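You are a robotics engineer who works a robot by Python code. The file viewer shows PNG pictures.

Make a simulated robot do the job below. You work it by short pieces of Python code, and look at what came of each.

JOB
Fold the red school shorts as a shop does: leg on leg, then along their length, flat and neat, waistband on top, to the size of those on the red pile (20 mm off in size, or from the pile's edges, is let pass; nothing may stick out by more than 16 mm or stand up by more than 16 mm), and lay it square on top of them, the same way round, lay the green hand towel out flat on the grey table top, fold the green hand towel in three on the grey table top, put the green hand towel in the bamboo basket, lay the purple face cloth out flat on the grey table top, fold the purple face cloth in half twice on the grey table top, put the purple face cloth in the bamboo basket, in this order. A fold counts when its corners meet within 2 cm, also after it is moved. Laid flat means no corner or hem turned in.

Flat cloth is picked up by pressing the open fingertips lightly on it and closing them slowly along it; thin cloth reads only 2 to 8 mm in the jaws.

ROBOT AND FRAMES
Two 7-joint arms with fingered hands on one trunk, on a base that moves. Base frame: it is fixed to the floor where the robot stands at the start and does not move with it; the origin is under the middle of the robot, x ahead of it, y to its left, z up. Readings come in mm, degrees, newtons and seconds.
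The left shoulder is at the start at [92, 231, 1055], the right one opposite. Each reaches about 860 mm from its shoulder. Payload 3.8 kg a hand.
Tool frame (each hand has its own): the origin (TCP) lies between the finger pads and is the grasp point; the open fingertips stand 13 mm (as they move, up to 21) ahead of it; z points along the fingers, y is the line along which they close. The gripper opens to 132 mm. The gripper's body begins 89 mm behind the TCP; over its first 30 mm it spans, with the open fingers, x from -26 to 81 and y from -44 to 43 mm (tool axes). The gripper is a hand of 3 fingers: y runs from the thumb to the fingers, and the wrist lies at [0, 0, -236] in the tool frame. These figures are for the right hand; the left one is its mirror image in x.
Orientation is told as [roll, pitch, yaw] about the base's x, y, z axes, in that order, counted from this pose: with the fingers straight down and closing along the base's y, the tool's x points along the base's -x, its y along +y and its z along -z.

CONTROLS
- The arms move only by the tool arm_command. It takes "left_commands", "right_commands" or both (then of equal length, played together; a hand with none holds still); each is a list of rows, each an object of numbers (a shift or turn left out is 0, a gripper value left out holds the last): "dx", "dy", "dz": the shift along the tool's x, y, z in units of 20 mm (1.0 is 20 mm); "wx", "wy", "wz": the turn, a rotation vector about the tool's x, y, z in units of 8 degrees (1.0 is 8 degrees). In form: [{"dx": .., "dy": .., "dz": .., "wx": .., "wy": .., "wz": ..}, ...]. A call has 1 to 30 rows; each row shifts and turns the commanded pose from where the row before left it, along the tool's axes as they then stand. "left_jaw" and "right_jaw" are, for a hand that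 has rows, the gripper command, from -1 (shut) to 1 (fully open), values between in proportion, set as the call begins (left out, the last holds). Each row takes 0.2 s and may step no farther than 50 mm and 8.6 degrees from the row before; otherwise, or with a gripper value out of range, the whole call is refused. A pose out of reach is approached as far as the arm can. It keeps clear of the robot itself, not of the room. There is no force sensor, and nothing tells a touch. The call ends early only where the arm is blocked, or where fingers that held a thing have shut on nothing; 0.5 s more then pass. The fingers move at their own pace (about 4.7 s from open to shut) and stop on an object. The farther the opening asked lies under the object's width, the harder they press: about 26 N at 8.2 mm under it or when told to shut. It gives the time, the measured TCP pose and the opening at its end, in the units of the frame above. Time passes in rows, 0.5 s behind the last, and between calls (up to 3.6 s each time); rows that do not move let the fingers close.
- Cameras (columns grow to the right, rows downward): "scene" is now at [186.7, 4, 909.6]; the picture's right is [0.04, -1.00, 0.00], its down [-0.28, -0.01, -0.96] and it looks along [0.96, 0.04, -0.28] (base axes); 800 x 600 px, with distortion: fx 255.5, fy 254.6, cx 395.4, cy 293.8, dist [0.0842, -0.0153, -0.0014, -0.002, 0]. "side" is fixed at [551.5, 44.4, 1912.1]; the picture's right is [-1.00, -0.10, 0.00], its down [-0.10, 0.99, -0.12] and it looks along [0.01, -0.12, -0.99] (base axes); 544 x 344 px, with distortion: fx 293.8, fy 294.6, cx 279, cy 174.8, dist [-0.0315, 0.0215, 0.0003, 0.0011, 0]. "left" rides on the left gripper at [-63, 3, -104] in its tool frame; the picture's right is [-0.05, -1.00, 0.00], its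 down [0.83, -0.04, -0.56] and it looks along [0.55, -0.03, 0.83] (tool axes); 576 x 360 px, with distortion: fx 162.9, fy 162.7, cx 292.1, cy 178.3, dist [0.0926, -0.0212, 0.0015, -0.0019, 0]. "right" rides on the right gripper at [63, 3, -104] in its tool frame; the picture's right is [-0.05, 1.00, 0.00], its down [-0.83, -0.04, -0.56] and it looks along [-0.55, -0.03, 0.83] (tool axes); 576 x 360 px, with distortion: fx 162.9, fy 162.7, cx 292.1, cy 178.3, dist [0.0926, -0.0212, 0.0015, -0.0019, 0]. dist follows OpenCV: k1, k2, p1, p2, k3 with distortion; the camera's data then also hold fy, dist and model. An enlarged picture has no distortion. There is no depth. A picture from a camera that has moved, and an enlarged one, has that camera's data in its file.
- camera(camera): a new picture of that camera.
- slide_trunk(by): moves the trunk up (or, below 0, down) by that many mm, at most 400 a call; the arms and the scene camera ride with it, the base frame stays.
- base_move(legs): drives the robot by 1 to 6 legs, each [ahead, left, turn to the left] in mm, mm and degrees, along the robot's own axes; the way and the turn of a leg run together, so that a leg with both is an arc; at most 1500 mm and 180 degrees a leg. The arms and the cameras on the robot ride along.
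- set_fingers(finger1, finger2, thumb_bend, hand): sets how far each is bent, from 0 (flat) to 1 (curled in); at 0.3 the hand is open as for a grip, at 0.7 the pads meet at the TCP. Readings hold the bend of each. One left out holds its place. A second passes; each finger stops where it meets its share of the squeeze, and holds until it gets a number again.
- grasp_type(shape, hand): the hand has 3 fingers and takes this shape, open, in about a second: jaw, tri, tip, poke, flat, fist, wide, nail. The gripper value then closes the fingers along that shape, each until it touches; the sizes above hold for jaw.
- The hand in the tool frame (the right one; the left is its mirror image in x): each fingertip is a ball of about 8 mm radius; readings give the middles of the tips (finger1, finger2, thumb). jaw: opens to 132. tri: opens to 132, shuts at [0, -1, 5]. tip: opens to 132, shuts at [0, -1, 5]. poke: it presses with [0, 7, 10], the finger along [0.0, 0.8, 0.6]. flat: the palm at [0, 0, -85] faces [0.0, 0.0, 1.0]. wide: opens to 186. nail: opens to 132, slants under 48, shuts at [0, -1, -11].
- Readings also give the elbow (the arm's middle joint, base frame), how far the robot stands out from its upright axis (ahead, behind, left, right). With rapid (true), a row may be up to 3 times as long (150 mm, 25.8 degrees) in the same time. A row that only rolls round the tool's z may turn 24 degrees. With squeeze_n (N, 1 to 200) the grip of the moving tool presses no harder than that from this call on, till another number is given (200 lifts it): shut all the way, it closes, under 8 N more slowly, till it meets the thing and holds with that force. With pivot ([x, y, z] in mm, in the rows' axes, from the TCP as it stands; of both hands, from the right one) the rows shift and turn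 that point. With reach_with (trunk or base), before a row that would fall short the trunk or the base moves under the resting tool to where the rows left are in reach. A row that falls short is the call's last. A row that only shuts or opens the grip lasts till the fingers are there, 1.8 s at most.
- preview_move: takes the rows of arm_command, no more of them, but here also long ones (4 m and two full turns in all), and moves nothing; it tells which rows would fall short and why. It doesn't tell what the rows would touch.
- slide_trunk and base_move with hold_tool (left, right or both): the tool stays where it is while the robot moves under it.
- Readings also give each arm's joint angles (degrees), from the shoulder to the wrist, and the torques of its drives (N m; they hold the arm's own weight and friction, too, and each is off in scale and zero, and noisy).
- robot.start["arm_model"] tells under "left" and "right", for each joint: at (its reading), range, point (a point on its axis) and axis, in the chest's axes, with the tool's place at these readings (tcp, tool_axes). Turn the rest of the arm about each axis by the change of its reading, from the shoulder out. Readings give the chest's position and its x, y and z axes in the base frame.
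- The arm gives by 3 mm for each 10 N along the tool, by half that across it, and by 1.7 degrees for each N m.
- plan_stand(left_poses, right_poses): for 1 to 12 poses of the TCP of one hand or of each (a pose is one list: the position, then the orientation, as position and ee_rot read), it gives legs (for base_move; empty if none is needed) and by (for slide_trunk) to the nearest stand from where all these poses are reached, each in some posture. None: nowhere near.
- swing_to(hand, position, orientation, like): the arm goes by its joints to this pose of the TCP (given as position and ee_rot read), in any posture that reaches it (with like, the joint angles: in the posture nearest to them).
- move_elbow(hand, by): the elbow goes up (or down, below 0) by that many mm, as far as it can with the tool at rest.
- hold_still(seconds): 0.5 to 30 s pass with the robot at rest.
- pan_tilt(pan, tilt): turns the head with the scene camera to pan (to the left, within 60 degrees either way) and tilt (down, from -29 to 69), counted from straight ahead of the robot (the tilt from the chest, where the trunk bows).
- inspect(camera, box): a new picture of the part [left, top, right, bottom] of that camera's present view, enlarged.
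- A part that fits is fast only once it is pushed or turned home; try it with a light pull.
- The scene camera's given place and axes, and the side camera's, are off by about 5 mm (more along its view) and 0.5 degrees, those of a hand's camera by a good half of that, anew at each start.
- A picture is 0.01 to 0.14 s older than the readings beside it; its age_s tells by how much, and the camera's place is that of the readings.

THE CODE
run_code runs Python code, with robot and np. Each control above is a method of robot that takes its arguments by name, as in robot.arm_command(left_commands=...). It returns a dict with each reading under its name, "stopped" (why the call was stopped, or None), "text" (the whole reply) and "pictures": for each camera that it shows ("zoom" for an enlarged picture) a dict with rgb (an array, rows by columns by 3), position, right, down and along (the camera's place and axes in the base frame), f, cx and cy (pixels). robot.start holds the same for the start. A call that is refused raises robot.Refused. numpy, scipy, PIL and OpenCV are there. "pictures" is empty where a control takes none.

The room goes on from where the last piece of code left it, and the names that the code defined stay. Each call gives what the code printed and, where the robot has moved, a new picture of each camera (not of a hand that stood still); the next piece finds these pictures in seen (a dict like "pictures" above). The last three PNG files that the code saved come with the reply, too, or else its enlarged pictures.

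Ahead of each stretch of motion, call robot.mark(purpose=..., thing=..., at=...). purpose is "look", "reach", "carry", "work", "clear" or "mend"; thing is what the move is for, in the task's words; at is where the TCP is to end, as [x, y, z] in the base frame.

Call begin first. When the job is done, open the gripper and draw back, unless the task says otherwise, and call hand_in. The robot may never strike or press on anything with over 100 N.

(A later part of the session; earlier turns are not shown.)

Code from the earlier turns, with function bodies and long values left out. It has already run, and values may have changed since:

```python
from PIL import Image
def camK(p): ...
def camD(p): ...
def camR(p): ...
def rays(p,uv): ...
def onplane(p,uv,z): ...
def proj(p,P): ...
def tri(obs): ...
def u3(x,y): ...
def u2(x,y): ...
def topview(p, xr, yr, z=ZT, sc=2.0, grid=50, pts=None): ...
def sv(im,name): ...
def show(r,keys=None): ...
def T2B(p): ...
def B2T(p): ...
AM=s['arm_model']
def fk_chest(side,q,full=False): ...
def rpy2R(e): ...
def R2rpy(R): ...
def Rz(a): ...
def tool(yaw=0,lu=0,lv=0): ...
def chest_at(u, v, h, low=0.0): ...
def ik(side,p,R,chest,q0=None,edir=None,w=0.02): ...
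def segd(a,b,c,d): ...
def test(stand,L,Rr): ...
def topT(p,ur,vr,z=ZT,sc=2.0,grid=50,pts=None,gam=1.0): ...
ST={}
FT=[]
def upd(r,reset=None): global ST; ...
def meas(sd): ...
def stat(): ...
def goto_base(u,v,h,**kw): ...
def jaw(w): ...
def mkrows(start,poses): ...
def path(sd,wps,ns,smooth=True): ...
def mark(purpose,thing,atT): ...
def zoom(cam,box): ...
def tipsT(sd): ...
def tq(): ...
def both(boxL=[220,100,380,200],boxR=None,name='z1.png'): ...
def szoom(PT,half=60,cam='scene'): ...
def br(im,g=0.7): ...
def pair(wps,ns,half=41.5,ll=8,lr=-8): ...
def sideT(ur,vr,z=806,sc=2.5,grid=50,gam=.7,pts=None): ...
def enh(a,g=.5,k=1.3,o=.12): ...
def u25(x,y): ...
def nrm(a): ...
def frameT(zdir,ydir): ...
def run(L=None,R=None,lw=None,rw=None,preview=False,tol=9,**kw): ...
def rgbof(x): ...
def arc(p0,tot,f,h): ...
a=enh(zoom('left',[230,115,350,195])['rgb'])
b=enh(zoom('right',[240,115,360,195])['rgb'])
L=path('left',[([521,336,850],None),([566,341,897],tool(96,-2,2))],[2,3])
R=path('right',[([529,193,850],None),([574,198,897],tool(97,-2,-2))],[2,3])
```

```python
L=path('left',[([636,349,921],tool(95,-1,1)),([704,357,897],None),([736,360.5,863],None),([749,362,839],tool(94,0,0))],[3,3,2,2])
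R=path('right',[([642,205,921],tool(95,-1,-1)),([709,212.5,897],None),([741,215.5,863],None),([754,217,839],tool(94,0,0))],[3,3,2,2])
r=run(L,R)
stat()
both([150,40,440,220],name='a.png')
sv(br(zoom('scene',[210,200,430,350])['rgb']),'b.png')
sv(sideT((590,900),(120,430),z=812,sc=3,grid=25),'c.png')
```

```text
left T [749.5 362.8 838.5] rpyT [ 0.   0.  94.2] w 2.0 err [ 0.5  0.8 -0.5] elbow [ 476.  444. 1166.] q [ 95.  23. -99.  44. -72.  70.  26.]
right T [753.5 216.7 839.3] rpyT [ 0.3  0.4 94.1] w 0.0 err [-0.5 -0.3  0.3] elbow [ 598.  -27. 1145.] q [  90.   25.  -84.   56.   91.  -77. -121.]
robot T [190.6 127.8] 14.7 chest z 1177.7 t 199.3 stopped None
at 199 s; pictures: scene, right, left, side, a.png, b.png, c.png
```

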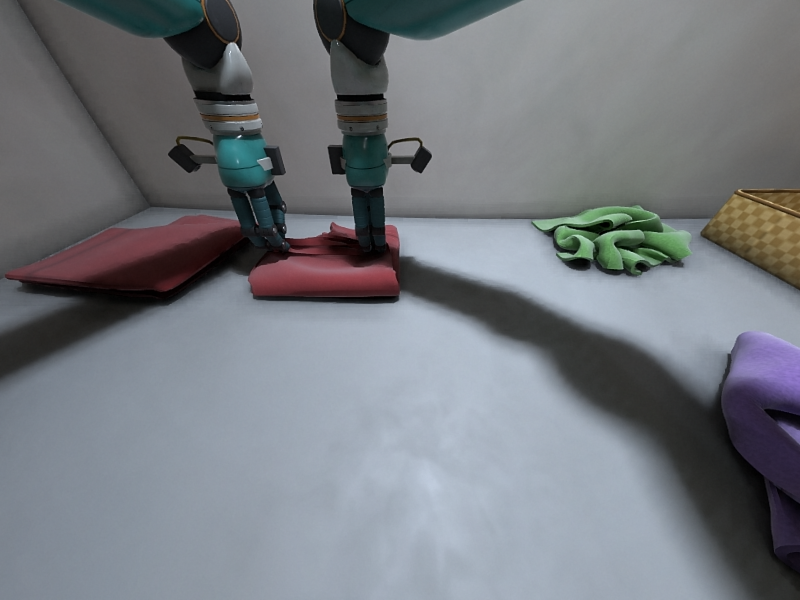

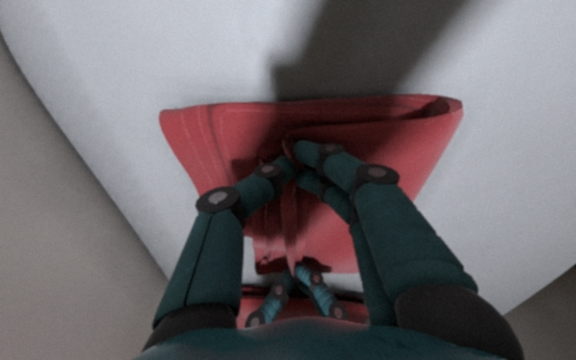

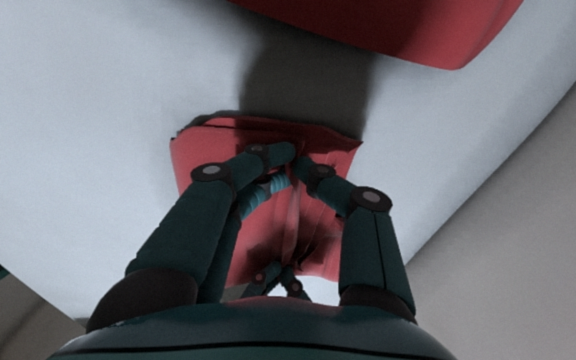

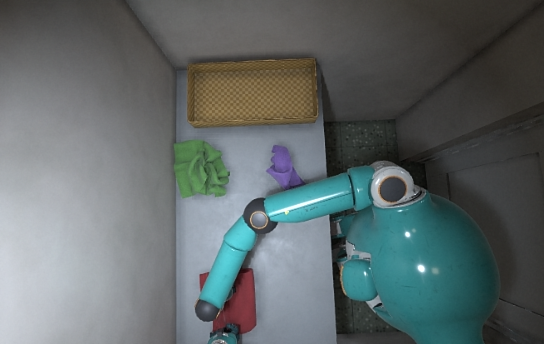

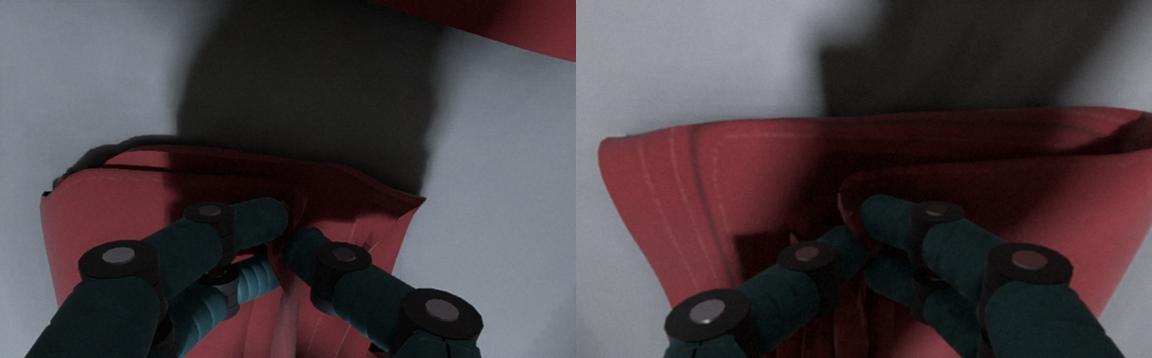

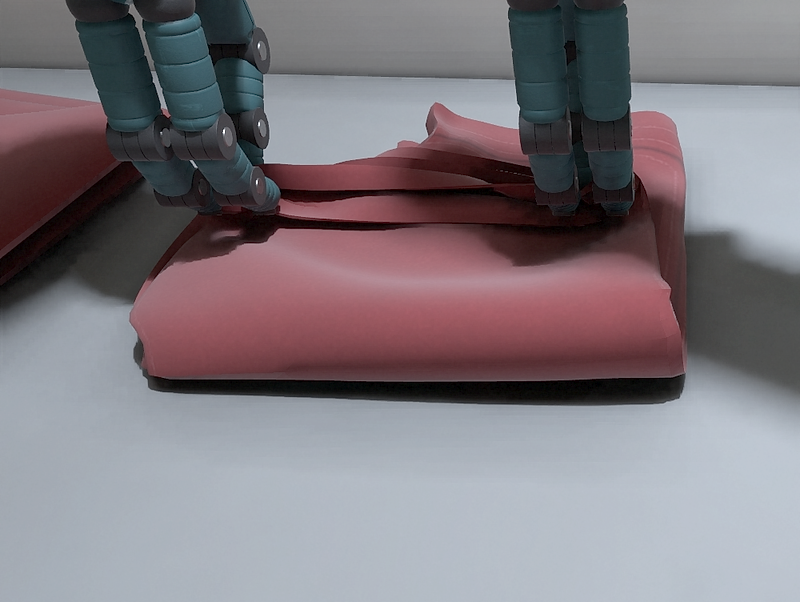

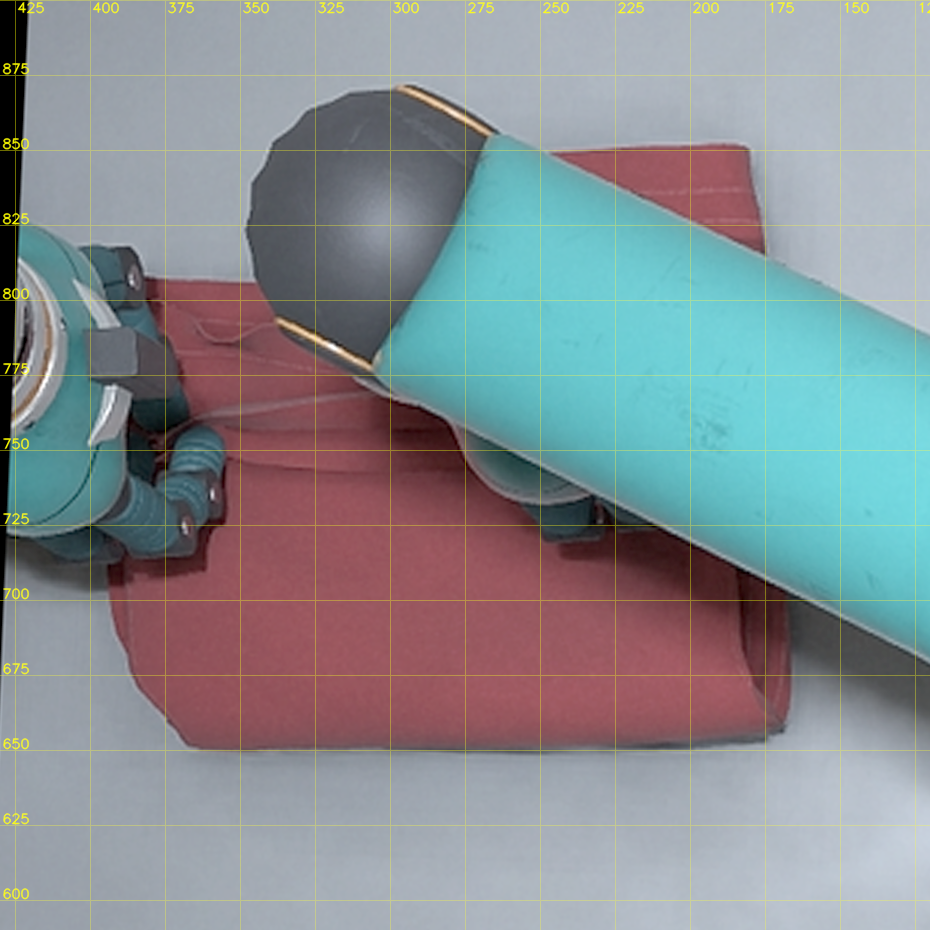

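```python
mark('clear','red school shorts',[776,219,870])
L=path('left',[([753,362,839],tool(94,-2,0)),([775,364,839],tool(94,-7,0)),([775,364,868],tool(94,-9,0))],[2,2,1])
R=path('right',[([758,217,839],tool(94,-2,0)),([780,219,839],tool(94,-6,0)),([780,219,868],tool(94,-8,0))],[2,2,1])
run(L,R,lw=19,rw=19)
mark('reach','red school shorts',[625,195,880])
L=path('left',[([700,358,885],tool(93,-5,3)),([625,350,880],tool(92,-3,4))],[2,3])
R=path('right',[([700,205,885],tool(93,-5,-3)),([625,195,880],tool(92,-3,-4))],[2,3])
run(L,R,lw=40,rw=40)
stat()
both([110,20,470,245],name='a.png')
sv(br(zoom('scene',[190,190,450,360])['rgb']),'b.png')
sv(sideT((590,900),(120,430),z=812,sc=3,grid=25),'c.png')
```

```text
left T [625.2 351.3 879.5] rpyT [-2.9  4.  92.2] w 39.8 err [ 0.2  1.3 -0.5] elbow [ 420.  553. 1249.] q [ 103.   48. -104.   97.  -80.   57.   52.]
right T [624.6 194.6 880.3] rpyT [-2.9 -3.6 91.9] w 40.6 err [-0.4 -0.4  0.3] elbow [ 607. -112. 1184.] q [ 91.  42. -84. 103.  84. -74. -86.]
robot T [190.6 127.8] 14.7 chest z 1177.7 t 202.8 stopped None
at 203 s; pictures: scene, right, left, side, a.png, b.png, c.png
```

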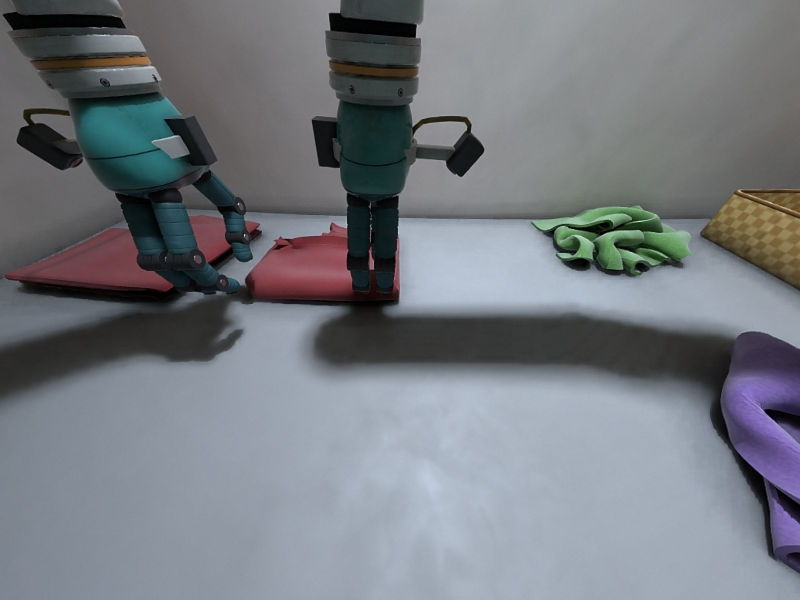

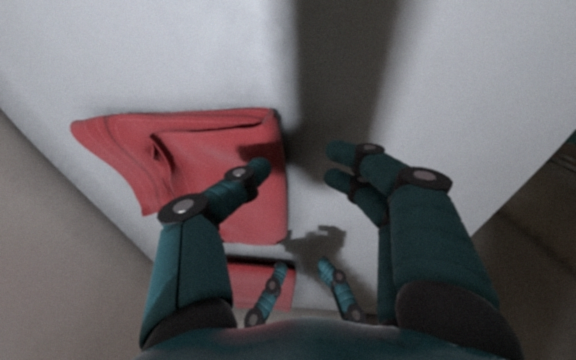

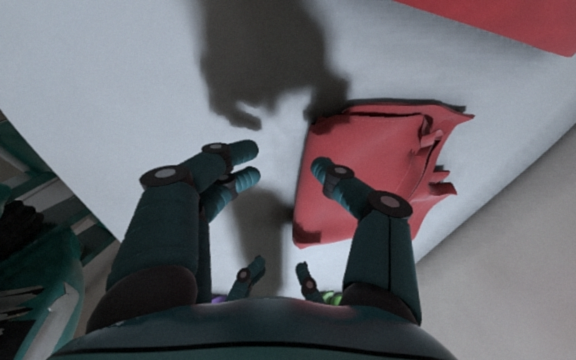

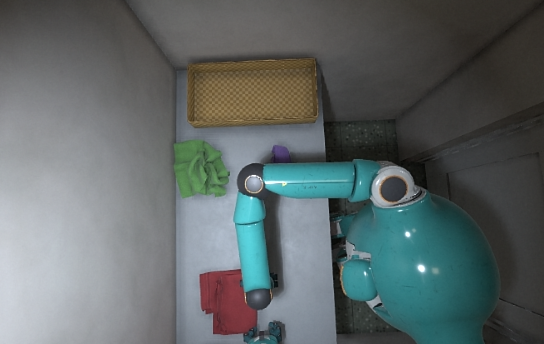

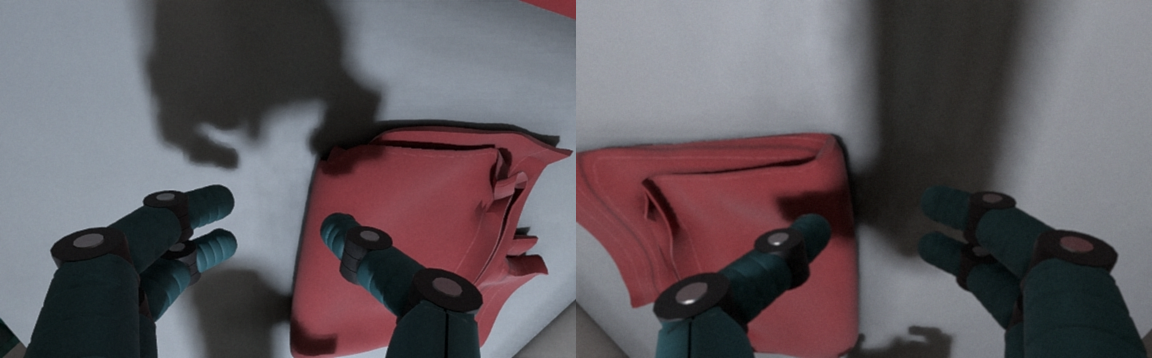

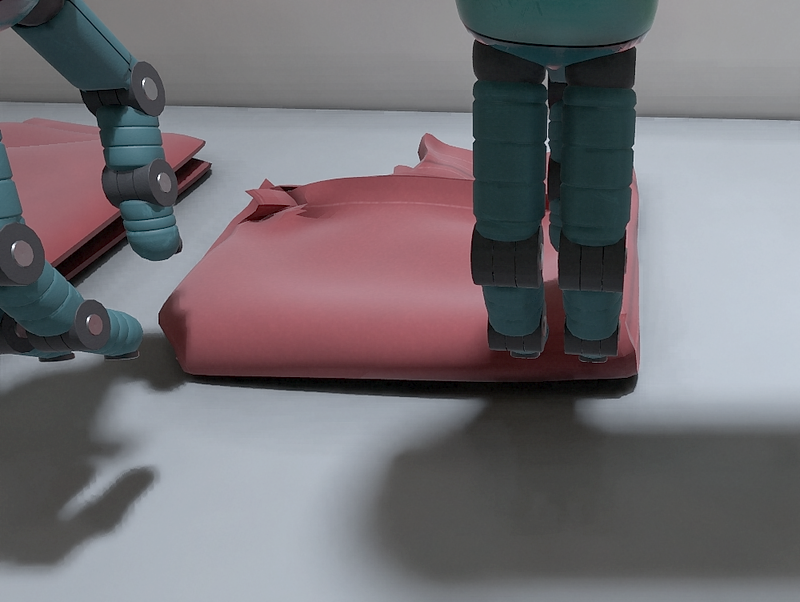

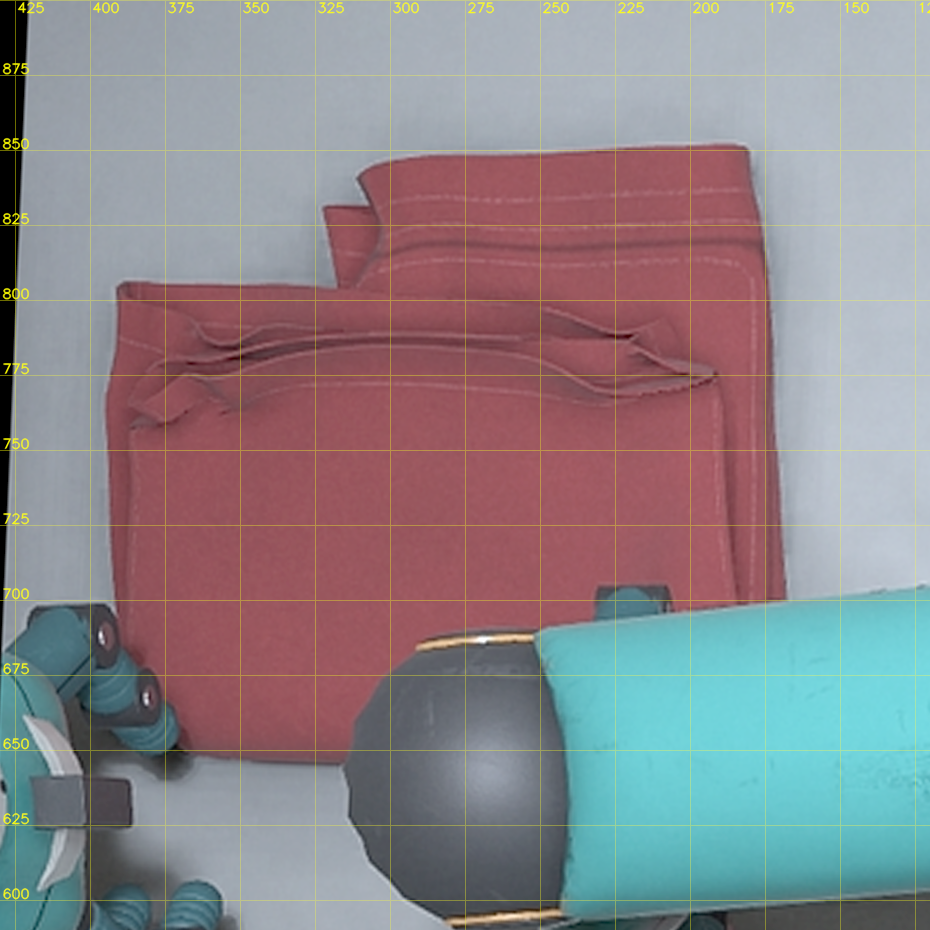

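```python
A=zoom('left',[385,85,481,185]); B=zoom('scene',[255,222,325,262]); C=zoom('right',[110,100,206,190])
def fit(im,h): return np.array(Image.fromarray(im).resize((int(im.shape[1]*h/im.shape[0]),h),Image.LANCZOS))
sv(np.hstack([fit(enh(A['rgb']),600),fit(enh(C['rgb']),600)]),'a.png'); sv(enh(B['rgb']),'b.png')
sv(enh(sideT((740,860),(290,410),z=818,sc=7,grid=20)),'c.png')
```

```text
at 203 s; pictures: a.png, b.png, c.png
```

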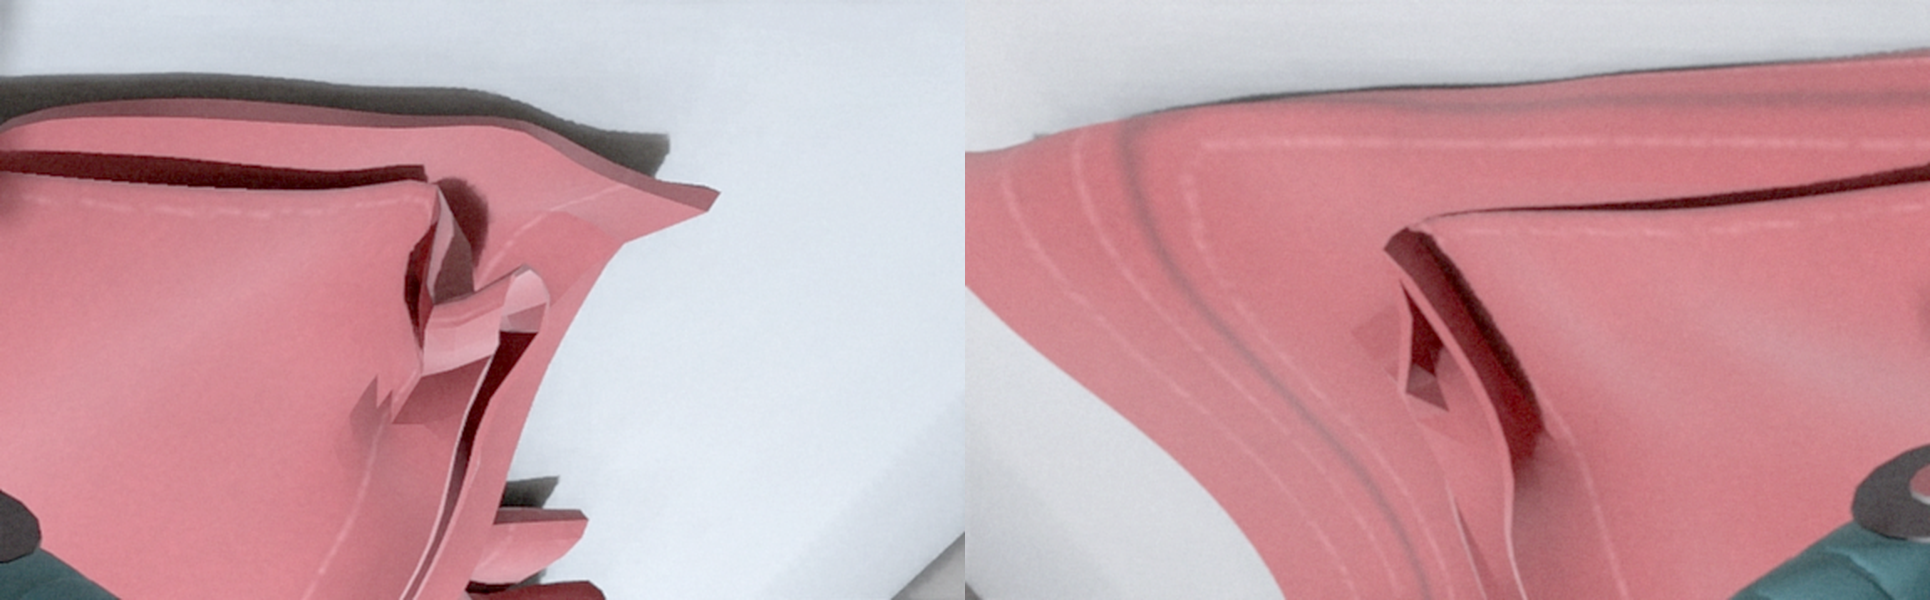

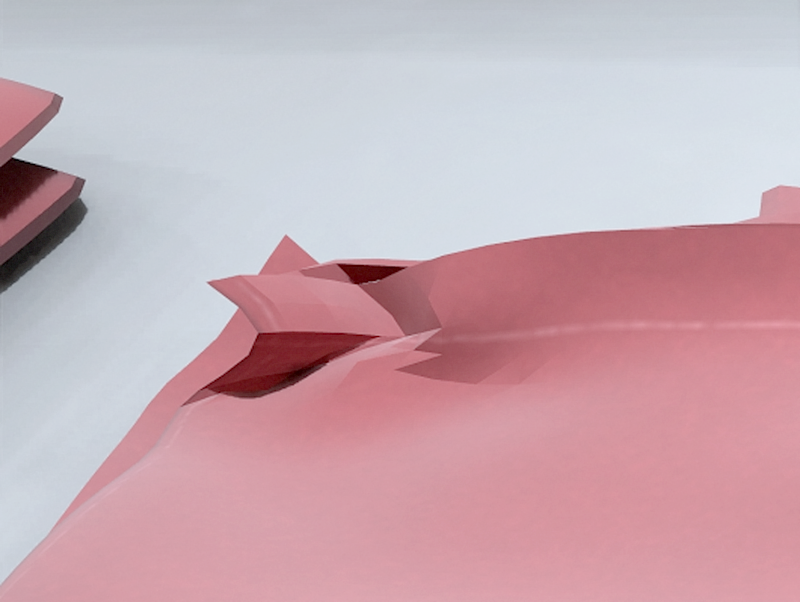

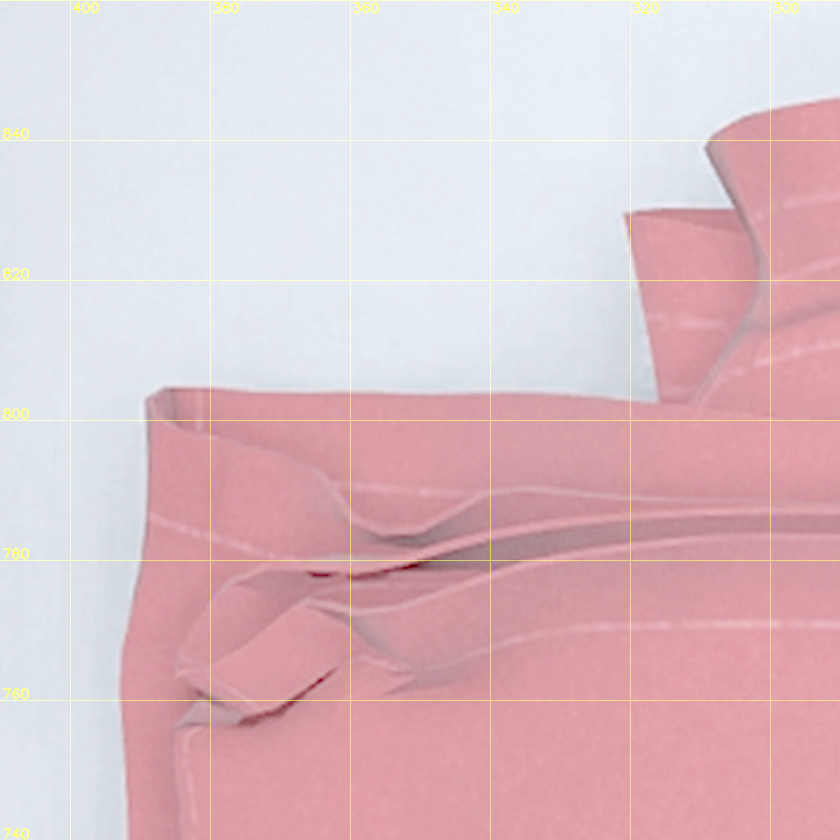

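```python
pl=robot.camera(camera='left')['pictures']['left']; pr=robot.camera(camera='right')['pictures']['right']
a=topT(zoom('left',[290,80,490,230]),(620,860),(280,420),z=816,sc=4,grid=20,gam=.7)
b=topT(zoom('right',[60,80,300,230]),(620,860),(140,280),z=820,sc=4,grid=20,gam=.7)
sv(np.hstack([a,b]),'a.png')
z=zoom('left',[130,120,290,240]); sv(enh(z['rgb']),'b.png'); zfl=z
z=zoom('left',[290,120,450,240]); sv(enh(z['rgb']),'c.png'); zft=z
```

```text
at 203 s; pictures: a.png, b.png, c.png
```

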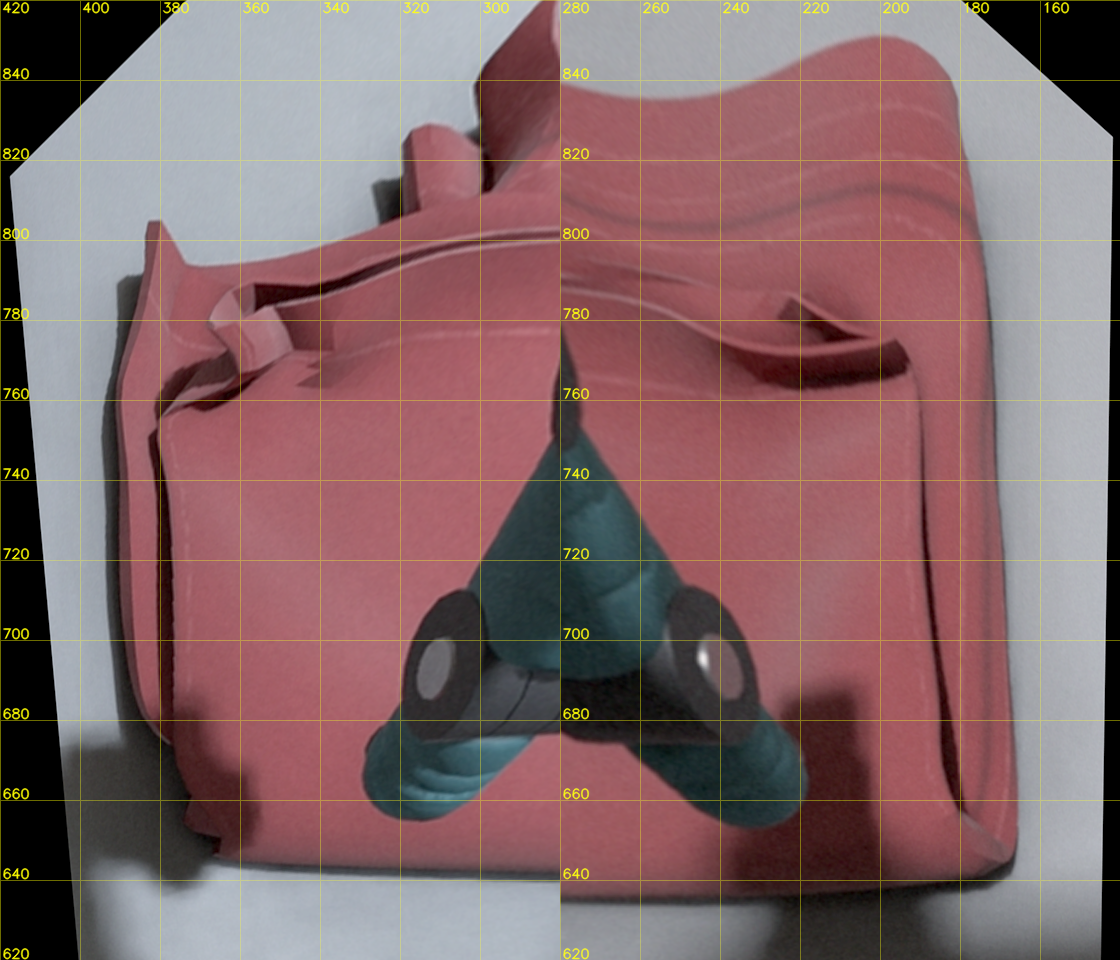

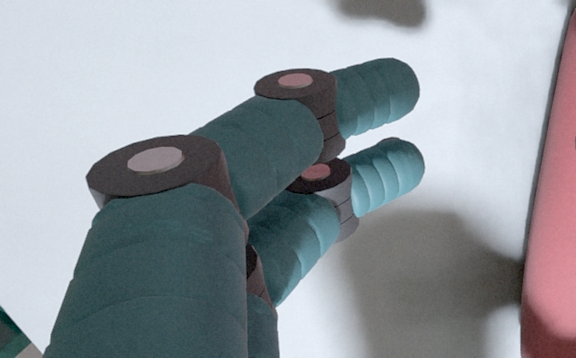

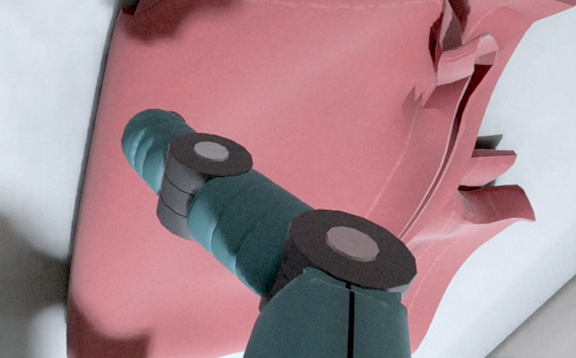

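```python
p,Rm=meas('left')
def toolpt(pic,uv,x):
    d=rays(pic,np.array(uv,float).reshape(-1,2))@Rm; o=Rm.T@(np.array(pic['position'])-p)
    t=(x-o[0])/d[:,0]; return (o+d*t[:,None]).round(1)
print('tips',ST['left_fingertips'])
print('finger DIP',toolpt(zfl,[295,80],-22),'PIP',toolpt(zfl,[155,159],-23.5),'tip',toolpt(zfl,[388,90],-12))
print('thumb DIP',toolpt(zft,[210,150],-10),'PIP',toolpt(zft,[352,242],-11.5),'tip',toolpt(zft,[152,137],0))
for w in sorted(set((round(f[2]),tuple(np.round(f[3][0],0)),tuple(np.round(f[3][2],0))) for f in FT if f[0]=='left'))[::3]: print(w)
print(AM['left']['range'],AM['right']['range'])
```

```text
tips [[-11.5, 28.7, 5.0], [11.7, 27.9, 5.6], [-0.8, -29.2, 4.1]]
finger DIP [[-22.   45.  -12.9]] PIP [[-23.5  52.  -45.6]] tip [[-12.   31.8   6.3]]
thumb DIP [[-10.  -31.6 -13.3]] PIP [[-11.5 -47.2 -43.8]] tip [[  0.  -23.8   9.5]]
(0, (np.float64(-12.0), np.float64(-1.0), np.float64(5.0)), (np.float64(-0.0), np.float64(-3.0), np.float64(4.0)))
(0, (np.float64(-12.0), np.float64(6.0), np.float64(4.0)), (np.float64(0.0), np.float64(-10.0), np.float64(2.0)))
(2, (np.float64(-12.0), np.float64(1.0), np.float64(5.0)), (np.float64(-0.0), np.float64(-15.0), np.float64(3.0)))
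(7, (np.float64(-12.0), np.float64(-5.0), np.float64(1.0)), (np.float64(-0.0), np.float64(-19.0), np.float64(1.0)))
(8, (np.float64(-12.0), np.float64(11.0), np.float64(6.0)), (np.float64(1.0), np.float64(-14.0), np.float64(4.0)))
(31, (np.float64(-12.0), np.float64(23.0), np.float64(5.0)), (np.float64(-0.0), np.float64(-24.0), np.float64(4.0)))
(39, (np.float64(-13.0), np.float64(26.0), np.float64(6.0)), (np.float64(0.0), np.float64(-28.0), np.float64(4.0)))
(39, (np.float64(-12.0), np.float64(27.0), np.float64(6.0)), (np.float64(-0.0), np.float64(-28.0), np.float64(4.0)))
(43, (np.float64(-12.0), np.float64(28.0), np.float64(4.0)), (np.float64(0.0), np.float64(-31.0), np.float64(4.0)))
(46, (np.float64(-12.0), np.float64(31.0), np.float64(5.0)), (np.float64(-1.0), np.float64(-32.0), np.float64(4.0)))
[[-66.0, 170.0], [-23.0, 147.0], [-147.0, 147.0], [2.0, 144.0], [-164.0, 164.0], [-115.0, 115.0], [-172.0, 172.0]] [[-66.0, 170.0], [-23.0, 147.0], [-147.0, 147.0], [2.0, 144.0], [-164.0, 164.0], [-115.0, 115.0], [-172.0, 172.0]]
at 203 s; pictures: none, as the robot has not moved
```

```python
mark('mend','red school shorts',[757,367,822])
L=path('left',[([690,361,872],tool(91,-1,1)),([727,367,842],tool(90,-0.5,0)),([727,367,822],None)],[3,3,2])
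R=path('right',[([695,208,875],tool(91,-1,-1)),([736,214,846],tool(90,-0.5,0)),([736,214,826],None)],[3,3,2])
run(L,R,lw=7,rw=7)
stat()
L=path('left',[([755,367,822],None)],[10]); R=path('right',[([764,214,826],None)],[10])
run(L,R,lw=63,rw=63)
stat()
both([190,60,400,200],name='a.png')
sv(br(zoom('scene',[210,200,430,350])['rgb']),'b.png')
```

```text
left T [726.7 368.5 823.8] rpyT [-0.7  0.2 90.2] w 6.0 err [-0.3  1.5  1.8] elbow [ 468.  473. 1173.] q [  95.   29. -101.   55.  -74.   65.   28.]
right T [735.1 213.7 827. ] rpyT [-0.2  0.3 89.8] w 7.6 err [-0.9 -0.3  1. ] elbow [ 599.  -40. 1143.] q [  89.   27.  -85.   63.   90.  -75. -112.]
robot T [190.6 127.8] 14.7 chest z 1177.9 t 204.9 stopped None
left T [754.2 368.5 822.2] rpyT [-0.6  0.2 90.1] w 45.4 err [-0.8  1.5  0.2] elbow [ 476.  437. 1153.] q [ 93.  21. -99.  40. -72.  69.  20.]
right T [763.  213.4 826.4] rpyT [-0.3  0.3 89.8] w 43.6 err [-1.  -0.6  0.4] elbow [ 596.  -22. 1137.] q [  89.   24.  -84.   52.   90.  -76. -119.]
robot T [190.6 127.8] 14.7 chest z 1177.8 t 207.5 stopped None
at 208 s; pictures: scene, right, left, side, a.png, b.png
```

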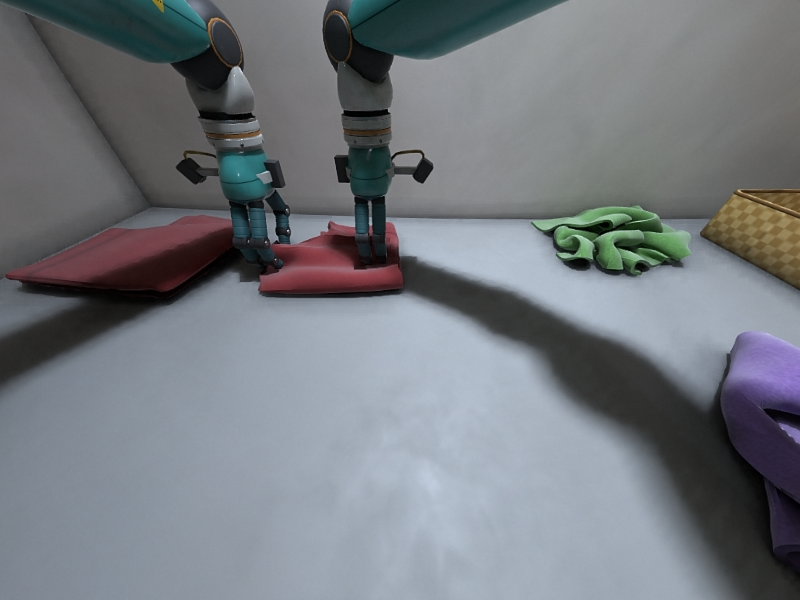

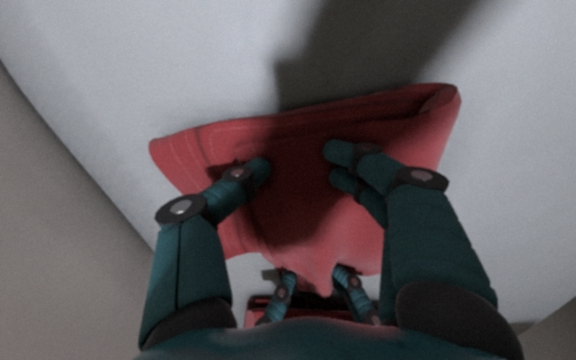

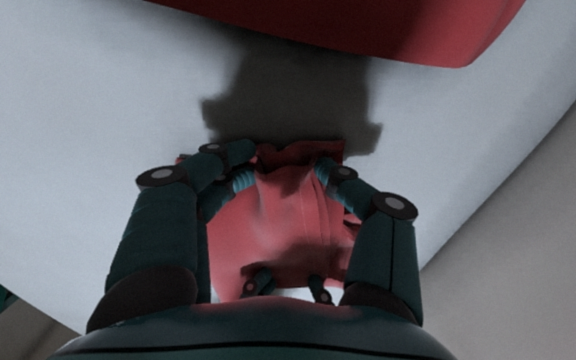

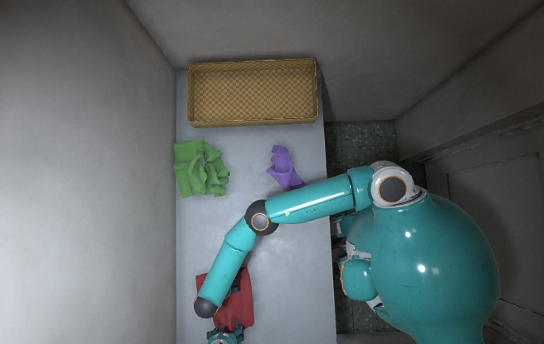

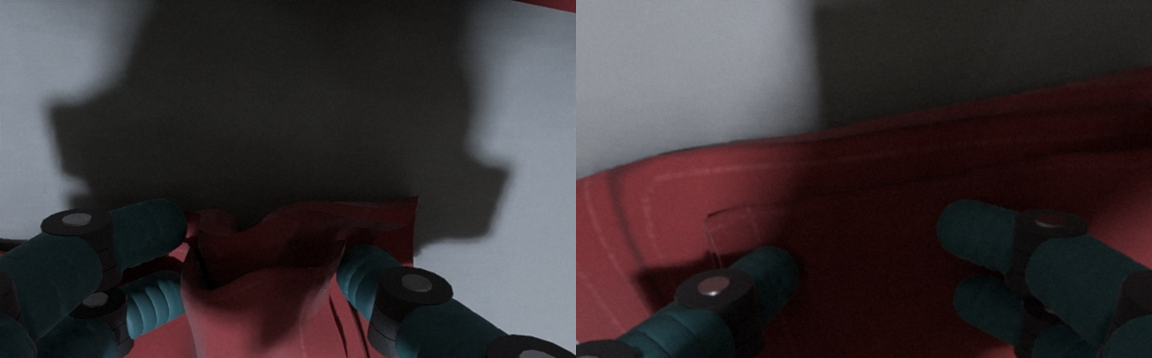

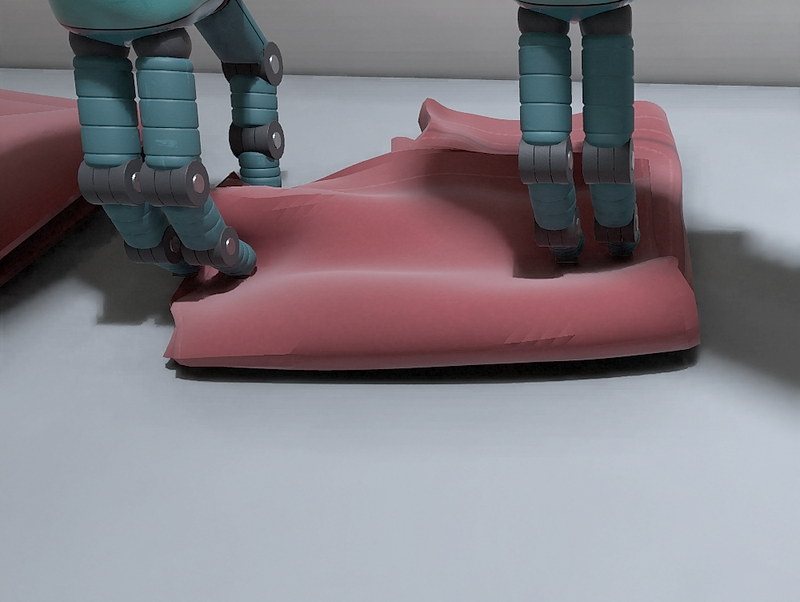

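```python
A=zoom('left',[220,120,370,214]); sv(np.array(Image.fromarray(enh(A['rgb'])).resize((1152,716),Image.LANCZOS)),'a.png')
sv(enh(zoom('scene',[230,220,330,300])['rgb']),'b.png')
sv(sideT((620,920),(120,430),z=812,sc=3,grid=25),'c.png')
```

```text
at 208 s; pictures: a.png, b.png, c.png
```

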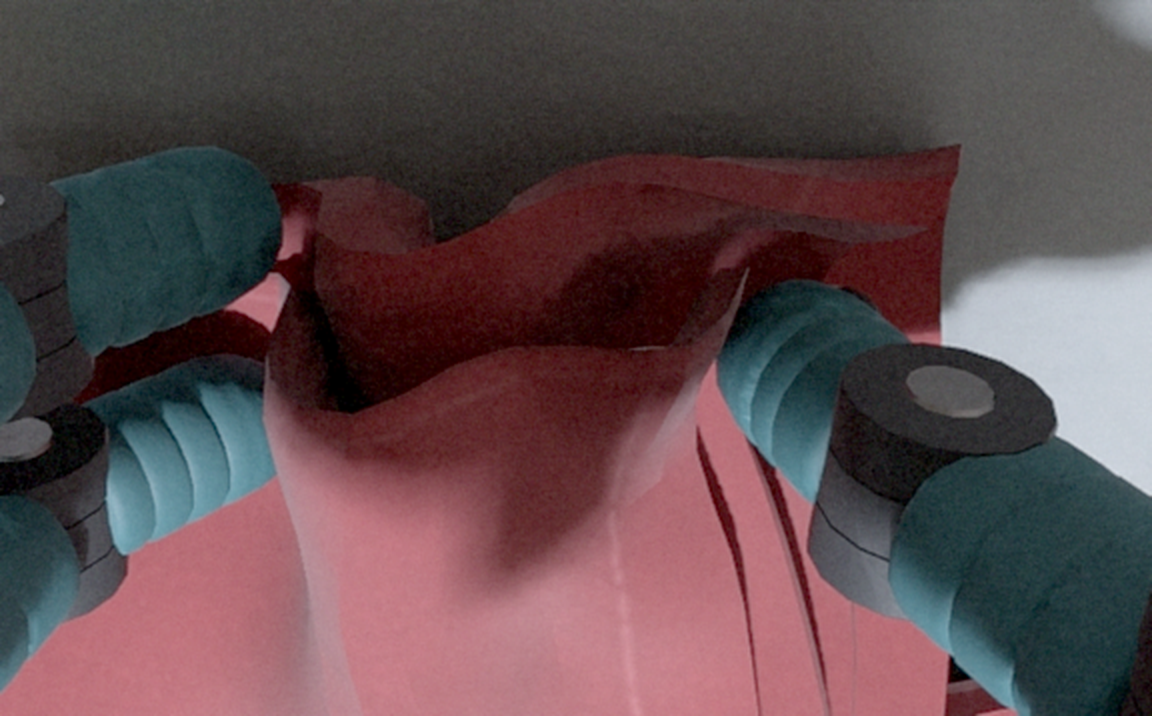

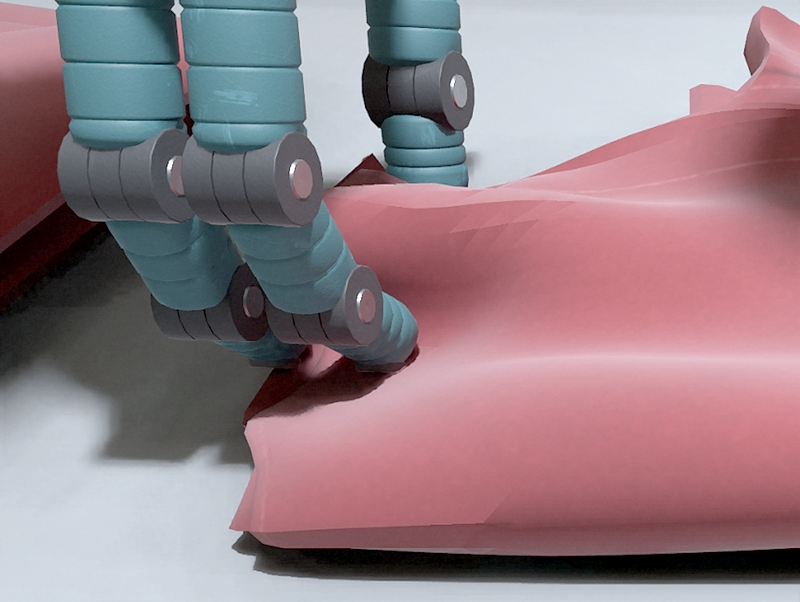

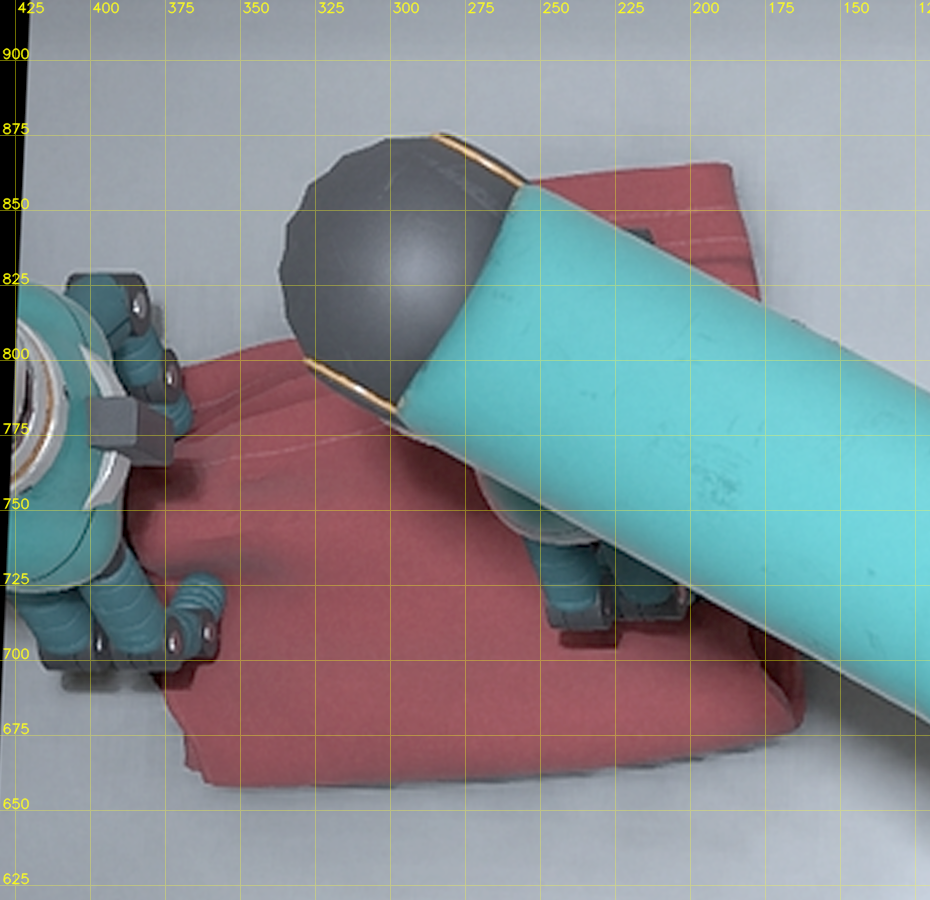

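```python
mark('reach','red school shorts',[635,195,870])
L=path('left',[([755,367,850],tool(90,-3,0)),([690,358,880],tool(92,-14,2)),([622,346,872],tool(94,-28,4))],[2,2,3])
R=path('right',[([764,214,854],tool(90,-3,0)),([700,205,882],tool(92,-14,-2)),([634,196,872],tool(94,-28,-4))],[2,2,3])
run(L,R,preview=True)
run(L,R,lw=46,rw=46,squeeze_n=14)
stat()
both([110,20,470,245],name='a.png')
sv(br(zoom('scene',[190,190,450,360])['rgb']),'b.png')
sv(sideT((620,920),(120,430),z=812,sc=3,grid=25),'c.png')
```

```text
left_commands 7 rows, max step 41 mm 5.7 deg
right_commands 7 rows, max step 40 mm 5.7 deg
every row is in reach
left fingertips at the last pose, as now bent (base frame): [[542.0, 436.0, 852.0], [547.0, 413.0, 854.0], [596.0, 437.0, 883.0]]
right fingertips at the last pose, as now bent (base frame): [[583.0, 266.0, 856.0], [572.0, 289.0, 854.0], [628.0, 288.0, 884.0]]
left T [622.8 347.5 872.1] rpyT [-27.8   5.7  92.8] w 45.4 err [0.8 1.5 0.1] elbow [ 398.  581. 1249.] q [ 103.   55. -110.  119. -129.   47.   96.]
right T [633.8 195.7 872.8] rpyT [-27.9  -1.7  94.3] w 45.0 err [-0.2 -0.3  0.8] elbow [ 609.  -84. 1191.] q [ 95.  38. -95. 116.  54. -79. -62.]
robot T [190.7 127.8] 14.7 chest z 1177.1 t 210.1 stopped None
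at 210 s; pictures: scene, right, left, side, a.png, b.png, c.png
```

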